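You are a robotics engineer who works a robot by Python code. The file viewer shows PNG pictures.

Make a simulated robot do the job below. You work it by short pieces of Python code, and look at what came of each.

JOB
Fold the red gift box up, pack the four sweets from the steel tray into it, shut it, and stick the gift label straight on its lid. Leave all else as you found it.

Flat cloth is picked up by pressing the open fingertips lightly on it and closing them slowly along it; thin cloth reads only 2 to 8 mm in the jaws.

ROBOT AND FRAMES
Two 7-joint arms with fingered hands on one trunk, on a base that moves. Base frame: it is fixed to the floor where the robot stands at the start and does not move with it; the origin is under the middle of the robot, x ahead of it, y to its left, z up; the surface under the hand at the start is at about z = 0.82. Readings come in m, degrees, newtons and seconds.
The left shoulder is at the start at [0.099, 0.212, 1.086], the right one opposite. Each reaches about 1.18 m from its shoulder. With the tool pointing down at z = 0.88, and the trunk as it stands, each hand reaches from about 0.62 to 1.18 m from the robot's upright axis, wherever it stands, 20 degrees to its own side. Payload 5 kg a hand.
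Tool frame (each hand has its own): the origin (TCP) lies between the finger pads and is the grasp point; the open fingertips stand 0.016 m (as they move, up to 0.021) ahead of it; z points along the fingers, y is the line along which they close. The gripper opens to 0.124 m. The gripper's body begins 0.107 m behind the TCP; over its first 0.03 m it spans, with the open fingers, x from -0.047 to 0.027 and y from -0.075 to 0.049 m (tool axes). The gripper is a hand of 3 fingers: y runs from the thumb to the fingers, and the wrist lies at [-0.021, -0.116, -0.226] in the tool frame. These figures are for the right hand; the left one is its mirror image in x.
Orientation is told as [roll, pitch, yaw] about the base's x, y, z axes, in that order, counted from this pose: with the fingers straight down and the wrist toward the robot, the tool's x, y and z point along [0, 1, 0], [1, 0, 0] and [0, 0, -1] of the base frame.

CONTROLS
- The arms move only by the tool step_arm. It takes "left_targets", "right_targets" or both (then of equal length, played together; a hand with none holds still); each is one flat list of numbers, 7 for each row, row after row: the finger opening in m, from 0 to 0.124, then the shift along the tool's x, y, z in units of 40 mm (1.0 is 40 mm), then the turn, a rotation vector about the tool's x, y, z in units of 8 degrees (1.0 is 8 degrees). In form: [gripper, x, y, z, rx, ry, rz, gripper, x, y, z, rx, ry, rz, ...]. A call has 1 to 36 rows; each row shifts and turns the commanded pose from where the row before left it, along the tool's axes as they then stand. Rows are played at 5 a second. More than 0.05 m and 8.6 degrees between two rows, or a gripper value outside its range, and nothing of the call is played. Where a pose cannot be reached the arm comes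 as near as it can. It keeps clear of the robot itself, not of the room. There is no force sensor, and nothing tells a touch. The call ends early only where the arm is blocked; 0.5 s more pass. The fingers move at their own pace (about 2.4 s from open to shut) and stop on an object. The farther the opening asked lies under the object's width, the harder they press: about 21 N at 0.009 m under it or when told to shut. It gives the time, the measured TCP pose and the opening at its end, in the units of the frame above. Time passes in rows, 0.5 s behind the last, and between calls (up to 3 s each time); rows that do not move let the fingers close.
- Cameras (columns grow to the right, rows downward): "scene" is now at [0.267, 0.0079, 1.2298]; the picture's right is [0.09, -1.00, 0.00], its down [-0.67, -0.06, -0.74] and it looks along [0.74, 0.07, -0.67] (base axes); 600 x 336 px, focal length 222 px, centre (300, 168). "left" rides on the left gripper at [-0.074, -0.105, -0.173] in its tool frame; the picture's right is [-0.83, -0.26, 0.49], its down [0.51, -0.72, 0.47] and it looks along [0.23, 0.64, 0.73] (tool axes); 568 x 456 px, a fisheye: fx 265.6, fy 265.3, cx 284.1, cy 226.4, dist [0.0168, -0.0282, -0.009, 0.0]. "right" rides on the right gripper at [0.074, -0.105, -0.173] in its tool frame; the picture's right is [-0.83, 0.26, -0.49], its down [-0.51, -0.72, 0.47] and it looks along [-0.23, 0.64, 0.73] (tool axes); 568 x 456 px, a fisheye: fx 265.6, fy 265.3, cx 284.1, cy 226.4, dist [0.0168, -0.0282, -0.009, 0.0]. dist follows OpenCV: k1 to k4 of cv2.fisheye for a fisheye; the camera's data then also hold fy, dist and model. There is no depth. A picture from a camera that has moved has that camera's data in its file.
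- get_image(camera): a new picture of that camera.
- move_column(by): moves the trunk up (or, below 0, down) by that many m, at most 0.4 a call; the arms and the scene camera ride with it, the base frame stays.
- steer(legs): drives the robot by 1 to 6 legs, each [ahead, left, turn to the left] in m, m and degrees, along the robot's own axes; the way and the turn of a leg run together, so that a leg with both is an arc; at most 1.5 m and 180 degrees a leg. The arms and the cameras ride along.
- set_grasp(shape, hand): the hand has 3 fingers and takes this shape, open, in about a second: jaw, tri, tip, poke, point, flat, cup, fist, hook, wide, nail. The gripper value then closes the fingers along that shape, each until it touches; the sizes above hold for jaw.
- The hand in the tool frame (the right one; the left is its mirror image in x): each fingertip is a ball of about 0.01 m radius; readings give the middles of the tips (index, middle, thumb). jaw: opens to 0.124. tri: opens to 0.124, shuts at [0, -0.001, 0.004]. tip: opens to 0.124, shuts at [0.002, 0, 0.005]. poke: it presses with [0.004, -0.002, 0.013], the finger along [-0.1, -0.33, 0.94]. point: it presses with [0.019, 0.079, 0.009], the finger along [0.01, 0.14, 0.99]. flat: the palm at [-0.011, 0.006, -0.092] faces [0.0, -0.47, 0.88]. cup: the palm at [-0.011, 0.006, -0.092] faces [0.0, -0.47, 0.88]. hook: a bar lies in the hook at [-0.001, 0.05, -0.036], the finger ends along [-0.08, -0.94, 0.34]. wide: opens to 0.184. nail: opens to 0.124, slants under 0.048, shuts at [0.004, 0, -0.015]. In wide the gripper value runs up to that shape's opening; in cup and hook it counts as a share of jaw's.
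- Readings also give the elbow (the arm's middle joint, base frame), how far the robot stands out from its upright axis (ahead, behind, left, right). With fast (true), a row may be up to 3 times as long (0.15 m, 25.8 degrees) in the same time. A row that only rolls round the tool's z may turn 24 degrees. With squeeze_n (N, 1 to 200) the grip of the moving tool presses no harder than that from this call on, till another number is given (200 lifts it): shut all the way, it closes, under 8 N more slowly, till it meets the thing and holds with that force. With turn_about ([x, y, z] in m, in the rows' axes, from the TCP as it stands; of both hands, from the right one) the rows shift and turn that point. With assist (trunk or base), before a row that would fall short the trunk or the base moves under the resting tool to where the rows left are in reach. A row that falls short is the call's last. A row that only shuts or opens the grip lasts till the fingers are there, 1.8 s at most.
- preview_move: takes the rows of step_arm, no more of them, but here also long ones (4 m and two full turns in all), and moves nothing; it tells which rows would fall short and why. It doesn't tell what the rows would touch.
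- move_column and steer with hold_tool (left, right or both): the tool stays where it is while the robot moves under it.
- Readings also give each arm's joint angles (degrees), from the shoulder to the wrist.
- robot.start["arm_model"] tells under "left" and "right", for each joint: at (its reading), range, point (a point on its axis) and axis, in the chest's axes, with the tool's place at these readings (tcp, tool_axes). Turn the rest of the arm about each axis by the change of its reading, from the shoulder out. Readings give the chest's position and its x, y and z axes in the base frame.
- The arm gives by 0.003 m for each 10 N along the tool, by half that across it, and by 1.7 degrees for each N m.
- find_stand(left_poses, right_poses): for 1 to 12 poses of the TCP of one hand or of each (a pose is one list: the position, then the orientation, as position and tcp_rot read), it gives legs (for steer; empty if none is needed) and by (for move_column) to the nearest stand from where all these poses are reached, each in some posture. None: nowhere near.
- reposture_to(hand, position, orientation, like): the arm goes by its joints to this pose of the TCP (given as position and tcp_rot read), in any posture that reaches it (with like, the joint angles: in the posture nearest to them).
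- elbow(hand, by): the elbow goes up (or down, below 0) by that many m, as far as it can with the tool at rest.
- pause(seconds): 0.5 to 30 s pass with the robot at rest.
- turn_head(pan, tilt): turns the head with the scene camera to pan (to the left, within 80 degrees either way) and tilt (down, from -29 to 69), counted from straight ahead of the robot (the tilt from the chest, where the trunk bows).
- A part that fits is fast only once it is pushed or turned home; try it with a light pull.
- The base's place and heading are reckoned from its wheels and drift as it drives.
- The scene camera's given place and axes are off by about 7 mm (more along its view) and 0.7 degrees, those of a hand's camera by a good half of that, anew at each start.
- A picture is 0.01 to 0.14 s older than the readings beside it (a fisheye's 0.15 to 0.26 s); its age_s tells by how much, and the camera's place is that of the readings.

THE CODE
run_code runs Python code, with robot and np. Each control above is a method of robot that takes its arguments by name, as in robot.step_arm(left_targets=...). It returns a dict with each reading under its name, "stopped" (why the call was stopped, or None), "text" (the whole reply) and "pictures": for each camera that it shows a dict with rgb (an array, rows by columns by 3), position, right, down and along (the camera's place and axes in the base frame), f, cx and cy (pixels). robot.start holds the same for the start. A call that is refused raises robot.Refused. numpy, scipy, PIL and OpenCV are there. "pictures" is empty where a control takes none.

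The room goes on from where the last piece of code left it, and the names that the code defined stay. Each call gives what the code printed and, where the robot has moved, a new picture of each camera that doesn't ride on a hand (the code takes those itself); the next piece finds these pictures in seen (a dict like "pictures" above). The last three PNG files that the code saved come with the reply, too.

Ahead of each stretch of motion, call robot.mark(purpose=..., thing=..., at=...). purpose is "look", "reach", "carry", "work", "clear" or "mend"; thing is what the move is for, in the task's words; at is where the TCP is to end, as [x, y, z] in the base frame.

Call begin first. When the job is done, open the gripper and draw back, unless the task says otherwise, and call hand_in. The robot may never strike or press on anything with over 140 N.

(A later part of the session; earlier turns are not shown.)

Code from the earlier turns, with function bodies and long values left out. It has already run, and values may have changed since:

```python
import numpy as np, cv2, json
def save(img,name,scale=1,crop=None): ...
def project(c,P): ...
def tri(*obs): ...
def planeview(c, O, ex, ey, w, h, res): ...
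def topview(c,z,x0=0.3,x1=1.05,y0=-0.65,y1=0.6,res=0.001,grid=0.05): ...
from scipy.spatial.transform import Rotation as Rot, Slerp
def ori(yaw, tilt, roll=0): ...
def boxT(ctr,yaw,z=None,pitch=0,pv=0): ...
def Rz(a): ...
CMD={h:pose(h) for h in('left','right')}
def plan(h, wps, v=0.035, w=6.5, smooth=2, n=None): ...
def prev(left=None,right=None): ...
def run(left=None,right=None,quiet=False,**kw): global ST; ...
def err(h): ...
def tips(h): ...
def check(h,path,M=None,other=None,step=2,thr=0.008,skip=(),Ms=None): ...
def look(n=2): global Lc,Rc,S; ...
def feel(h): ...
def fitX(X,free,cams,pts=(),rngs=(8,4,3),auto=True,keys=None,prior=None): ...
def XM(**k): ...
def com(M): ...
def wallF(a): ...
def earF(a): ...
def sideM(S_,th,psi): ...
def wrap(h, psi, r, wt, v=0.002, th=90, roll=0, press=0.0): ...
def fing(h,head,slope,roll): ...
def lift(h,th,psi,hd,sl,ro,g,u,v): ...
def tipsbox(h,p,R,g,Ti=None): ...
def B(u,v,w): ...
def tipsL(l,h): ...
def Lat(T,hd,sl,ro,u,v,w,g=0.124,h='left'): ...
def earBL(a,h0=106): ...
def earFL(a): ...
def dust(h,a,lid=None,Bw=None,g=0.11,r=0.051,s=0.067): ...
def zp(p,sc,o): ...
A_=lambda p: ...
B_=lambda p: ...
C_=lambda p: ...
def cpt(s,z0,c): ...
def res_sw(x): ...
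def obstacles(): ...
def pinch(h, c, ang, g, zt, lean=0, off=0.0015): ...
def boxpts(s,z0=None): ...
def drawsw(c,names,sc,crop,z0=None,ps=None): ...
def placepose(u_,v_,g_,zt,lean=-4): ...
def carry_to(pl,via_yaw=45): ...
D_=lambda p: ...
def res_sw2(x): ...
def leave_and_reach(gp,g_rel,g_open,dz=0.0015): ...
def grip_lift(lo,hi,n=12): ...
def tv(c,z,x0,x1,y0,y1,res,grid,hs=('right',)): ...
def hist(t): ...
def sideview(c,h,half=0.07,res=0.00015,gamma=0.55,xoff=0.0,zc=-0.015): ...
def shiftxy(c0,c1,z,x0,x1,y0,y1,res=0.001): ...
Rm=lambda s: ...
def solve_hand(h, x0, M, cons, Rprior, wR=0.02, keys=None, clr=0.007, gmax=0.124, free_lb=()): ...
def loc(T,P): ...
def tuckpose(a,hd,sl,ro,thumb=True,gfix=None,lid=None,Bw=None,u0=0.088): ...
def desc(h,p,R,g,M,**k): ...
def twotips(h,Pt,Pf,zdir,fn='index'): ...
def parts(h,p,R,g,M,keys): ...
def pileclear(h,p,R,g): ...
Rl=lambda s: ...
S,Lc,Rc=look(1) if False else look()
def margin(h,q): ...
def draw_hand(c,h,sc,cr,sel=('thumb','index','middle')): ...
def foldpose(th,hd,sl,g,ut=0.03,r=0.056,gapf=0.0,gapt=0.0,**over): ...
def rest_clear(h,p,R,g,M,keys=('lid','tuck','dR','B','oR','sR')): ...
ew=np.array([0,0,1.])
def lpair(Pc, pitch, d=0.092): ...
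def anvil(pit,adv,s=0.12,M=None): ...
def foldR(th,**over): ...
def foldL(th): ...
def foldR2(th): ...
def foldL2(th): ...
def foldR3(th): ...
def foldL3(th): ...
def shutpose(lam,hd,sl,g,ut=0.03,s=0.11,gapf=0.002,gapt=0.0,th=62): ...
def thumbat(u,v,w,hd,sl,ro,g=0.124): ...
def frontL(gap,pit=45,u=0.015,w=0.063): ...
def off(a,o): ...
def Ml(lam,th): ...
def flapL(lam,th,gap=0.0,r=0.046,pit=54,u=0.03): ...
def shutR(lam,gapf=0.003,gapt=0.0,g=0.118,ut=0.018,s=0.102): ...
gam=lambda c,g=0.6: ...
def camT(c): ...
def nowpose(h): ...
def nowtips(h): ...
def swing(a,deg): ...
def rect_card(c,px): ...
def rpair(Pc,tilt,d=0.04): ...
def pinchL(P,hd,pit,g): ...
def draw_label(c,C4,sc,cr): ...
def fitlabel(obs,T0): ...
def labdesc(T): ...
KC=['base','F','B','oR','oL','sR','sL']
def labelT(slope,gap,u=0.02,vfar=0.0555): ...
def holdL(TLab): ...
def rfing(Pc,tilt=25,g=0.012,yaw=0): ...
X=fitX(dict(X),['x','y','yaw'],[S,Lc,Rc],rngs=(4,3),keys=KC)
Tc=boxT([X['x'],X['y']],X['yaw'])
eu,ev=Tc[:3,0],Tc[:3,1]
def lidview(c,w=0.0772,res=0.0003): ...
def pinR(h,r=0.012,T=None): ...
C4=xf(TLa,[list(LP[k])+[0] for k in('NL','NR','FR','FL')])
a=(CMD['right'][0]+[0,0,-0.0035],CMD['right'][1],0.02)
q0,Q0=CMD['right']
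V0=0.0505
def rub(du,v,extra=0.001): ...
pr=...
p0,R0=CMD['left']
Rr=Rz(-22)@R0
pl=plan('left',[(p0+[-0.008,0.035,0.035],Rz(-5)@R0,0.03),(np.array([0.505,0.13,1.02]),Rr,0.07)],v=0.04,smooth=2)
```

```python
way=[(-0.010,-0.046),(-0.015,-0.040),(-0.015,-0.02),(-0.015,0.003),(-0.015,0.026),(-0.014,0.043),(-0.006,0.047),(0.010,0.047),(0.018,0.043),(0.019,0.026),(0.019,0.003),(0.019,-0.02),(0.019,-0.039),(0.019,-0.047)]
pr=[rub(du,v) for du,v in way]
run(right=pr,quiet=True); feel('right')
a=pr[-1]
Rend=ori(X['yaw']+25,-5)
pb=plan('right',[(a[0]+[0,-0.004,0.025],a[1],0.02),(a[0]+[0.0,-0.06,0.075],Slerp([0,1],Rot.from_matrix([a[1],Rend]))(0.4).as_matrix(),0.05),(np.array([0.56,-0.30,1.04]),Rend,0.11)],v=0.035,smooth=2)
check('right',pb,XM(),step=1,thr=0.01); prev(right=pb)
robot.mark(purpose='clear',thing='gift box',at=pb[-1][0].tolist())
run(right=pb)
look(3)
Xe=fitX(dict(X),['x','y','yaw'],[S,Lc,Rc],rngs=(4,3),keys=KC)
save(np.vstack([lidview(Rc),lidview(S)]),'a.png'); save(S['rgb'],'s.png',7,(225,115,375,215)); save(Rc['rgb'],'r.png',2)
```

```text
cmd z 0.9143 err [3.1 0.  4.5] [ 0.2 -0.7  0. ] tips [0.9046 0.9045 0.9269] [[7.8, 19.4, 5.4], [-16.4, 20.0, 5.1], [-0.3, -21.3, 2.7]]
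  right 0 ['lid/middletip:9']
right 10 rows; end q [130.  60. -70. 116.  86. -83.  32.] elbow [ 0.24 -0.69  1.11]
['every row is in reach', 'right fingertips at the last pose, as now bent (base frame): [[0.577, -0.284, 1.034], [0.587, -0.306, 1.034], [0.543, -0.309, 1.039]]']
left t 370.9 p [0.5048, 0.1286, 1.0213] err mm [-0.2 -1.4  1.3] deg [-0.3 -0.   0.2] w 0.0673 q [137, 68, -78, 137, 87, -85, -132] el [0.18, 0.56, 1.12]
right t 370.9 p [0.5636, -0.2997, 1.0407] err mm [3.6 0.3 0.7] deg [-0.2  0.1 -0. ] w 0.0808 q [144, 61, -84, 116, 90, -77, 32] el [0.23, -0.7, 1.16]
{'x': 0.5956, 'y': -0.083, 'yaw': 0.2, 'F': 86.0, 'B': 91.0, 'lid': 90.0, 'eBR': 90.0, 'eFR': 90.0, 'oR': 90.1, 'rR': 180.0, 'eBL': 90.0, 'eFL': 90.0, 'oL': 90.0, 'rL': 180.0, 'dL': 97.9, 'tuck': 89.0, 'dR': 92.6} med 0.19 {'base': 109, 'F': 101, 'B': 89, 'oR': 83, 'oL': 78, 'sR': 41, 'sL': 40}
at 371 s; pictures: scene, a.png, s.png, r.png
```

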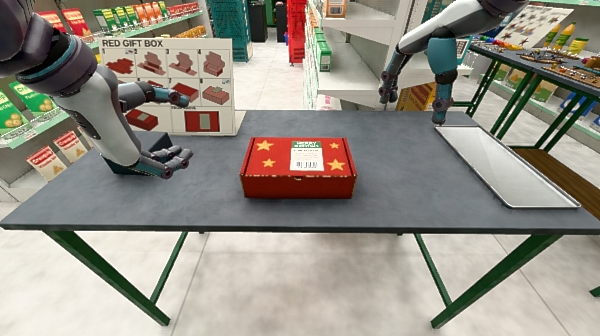

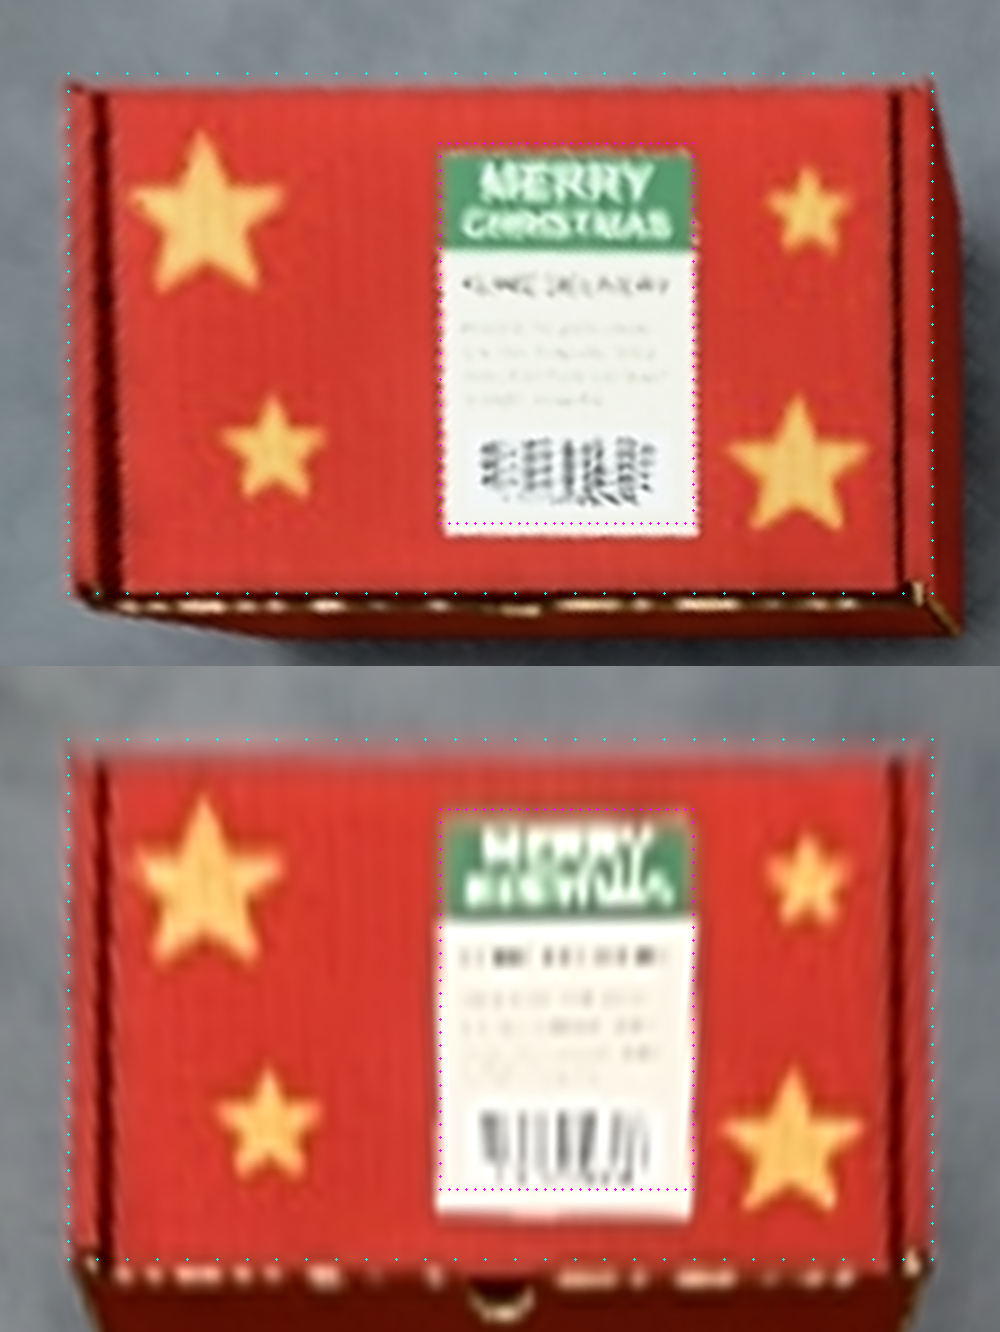

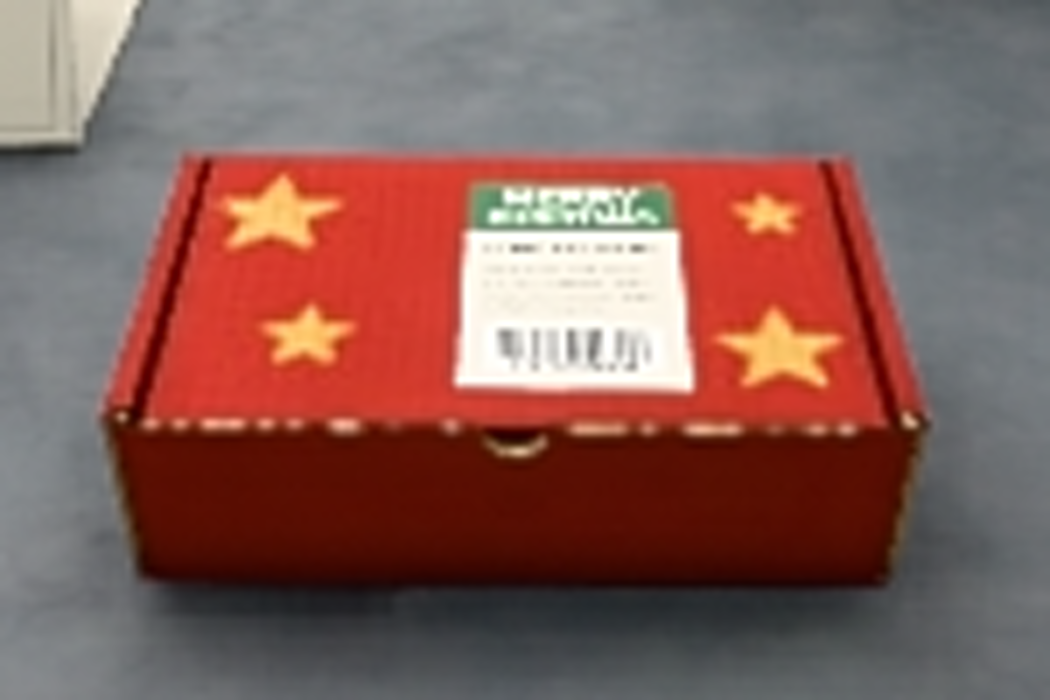

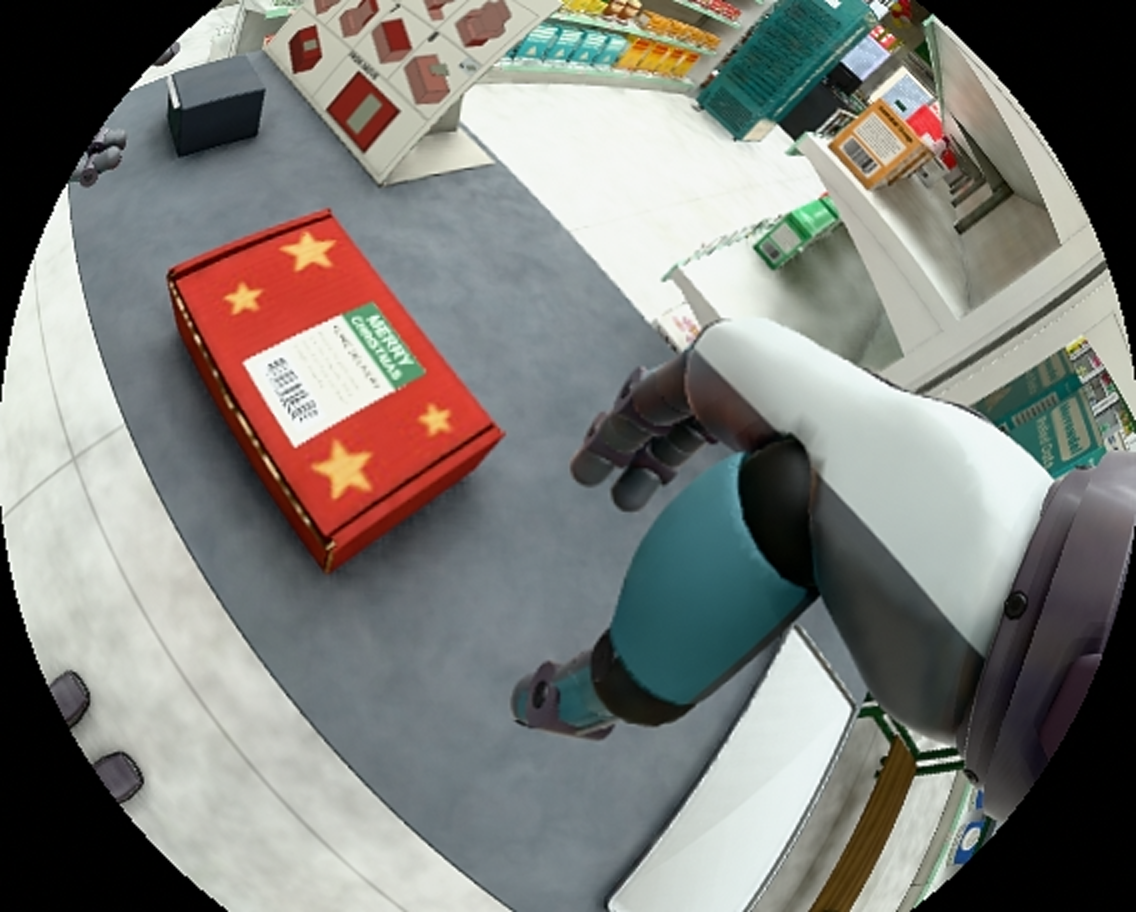

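```python
look(3)
X=Xe; Tc=boxT([X['x'],X['y']],X['yaw']); eu,ev=Tc[:3,0],Tc[:3,1]
for c in(Rc,S):
    im=planeview(c,B(-0.15,0.10,0.074),eu,-ev,0.30,0.20,0.0003).astype(int); lab=(im[...,1]>im[...,0]-40)&(im[...,1]>110)
    def edge(rows,x0,x1,first):
        xs=[x0+(np.argmax(lab[r,x0:x1]) if first else x1-x0-1-np.argmax(lab[r,x0:x1][::-1])) for r in rows]; k=np.polyfit(rows,xs,1); return np.degrees(np.arctan(k[0])),np.polyval(k,333)*0.0003-0.15
    rows=np.arange(265,500); print(c['cam'],'label edges (deg,u)',np.round(edge(rows,400,520,True),3),np.round(edge(rows,620,712,False),3))
# lid level from the label's near corners seen by two cameras
def corner(c,P):
    g=cv2.resize(c['rgb'][...,1],None,fx=1,fy=1).astype(np.float32); q=project(c,P).astype(np.float32).reshape(1,1,2)
    return cv2.cornerSubPix(g,q,(3,3),(-1,-1),(3,30,0.01))[0,0]
for u in(-0.018,0.058):
    P=B(u,-0.058,0.073); Pq,e=tri(*[(c,)+tuple(corner(c,P)) for c in(S,Rc)]); print('near corner',loc(Tc,Pq).round(4),e)
S0=hist(14.2)[0]
a=topview(S0,0.82,0.4,1.02,-0.82,0.58,0.0012,0.1); b=topview(S,0.82,0.4,1.02,-0.82,0.58,0.0012,0.1)
save(np.vstack([a,b]),'a.png'); save(Lc['rgb'],'l.png',2)
```

```text
right label edges (deg,u) [ 0.606 -0.019] [0.401 0.056]
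scene label edges (deg,u) [ 0.26  -0.019] [-1.154  0.058]
near corner [-0.0193 -0.0585  0.0736] [0.0004 0.0004]
near corner [ 0.0576 -0.059   0.0727] [0.0004 0.0004]
at 371 s; pictures: a.png, l.png
```

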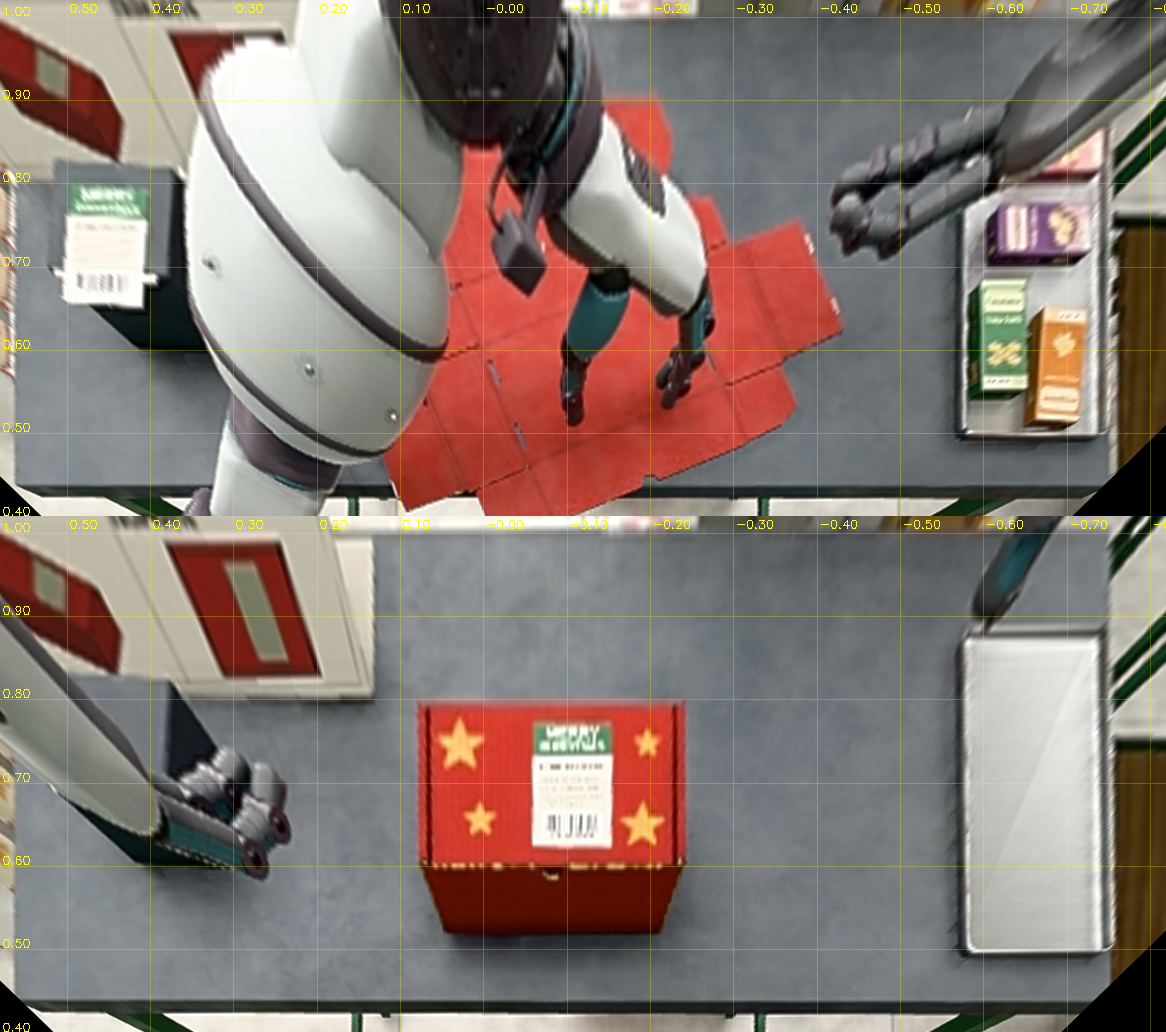

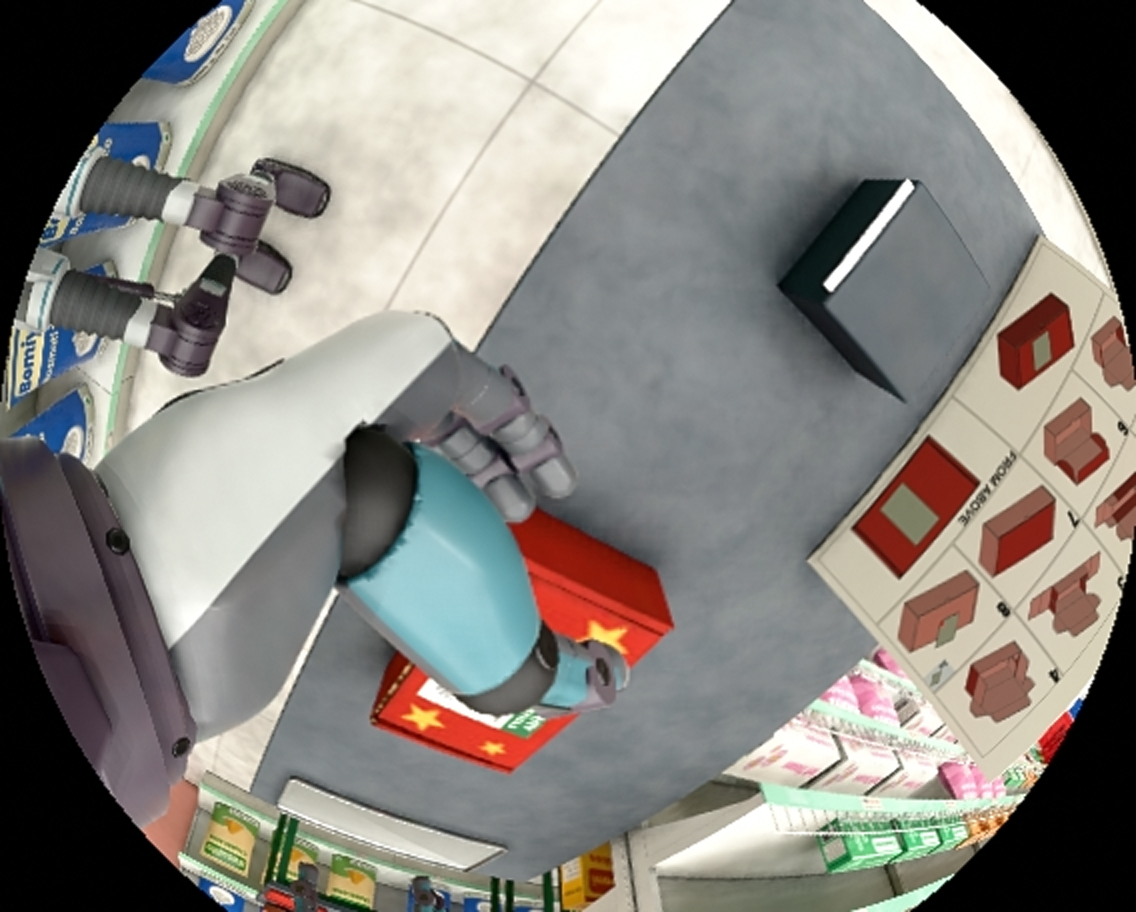

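Request:
hand_in()

```text
Handed in.
```

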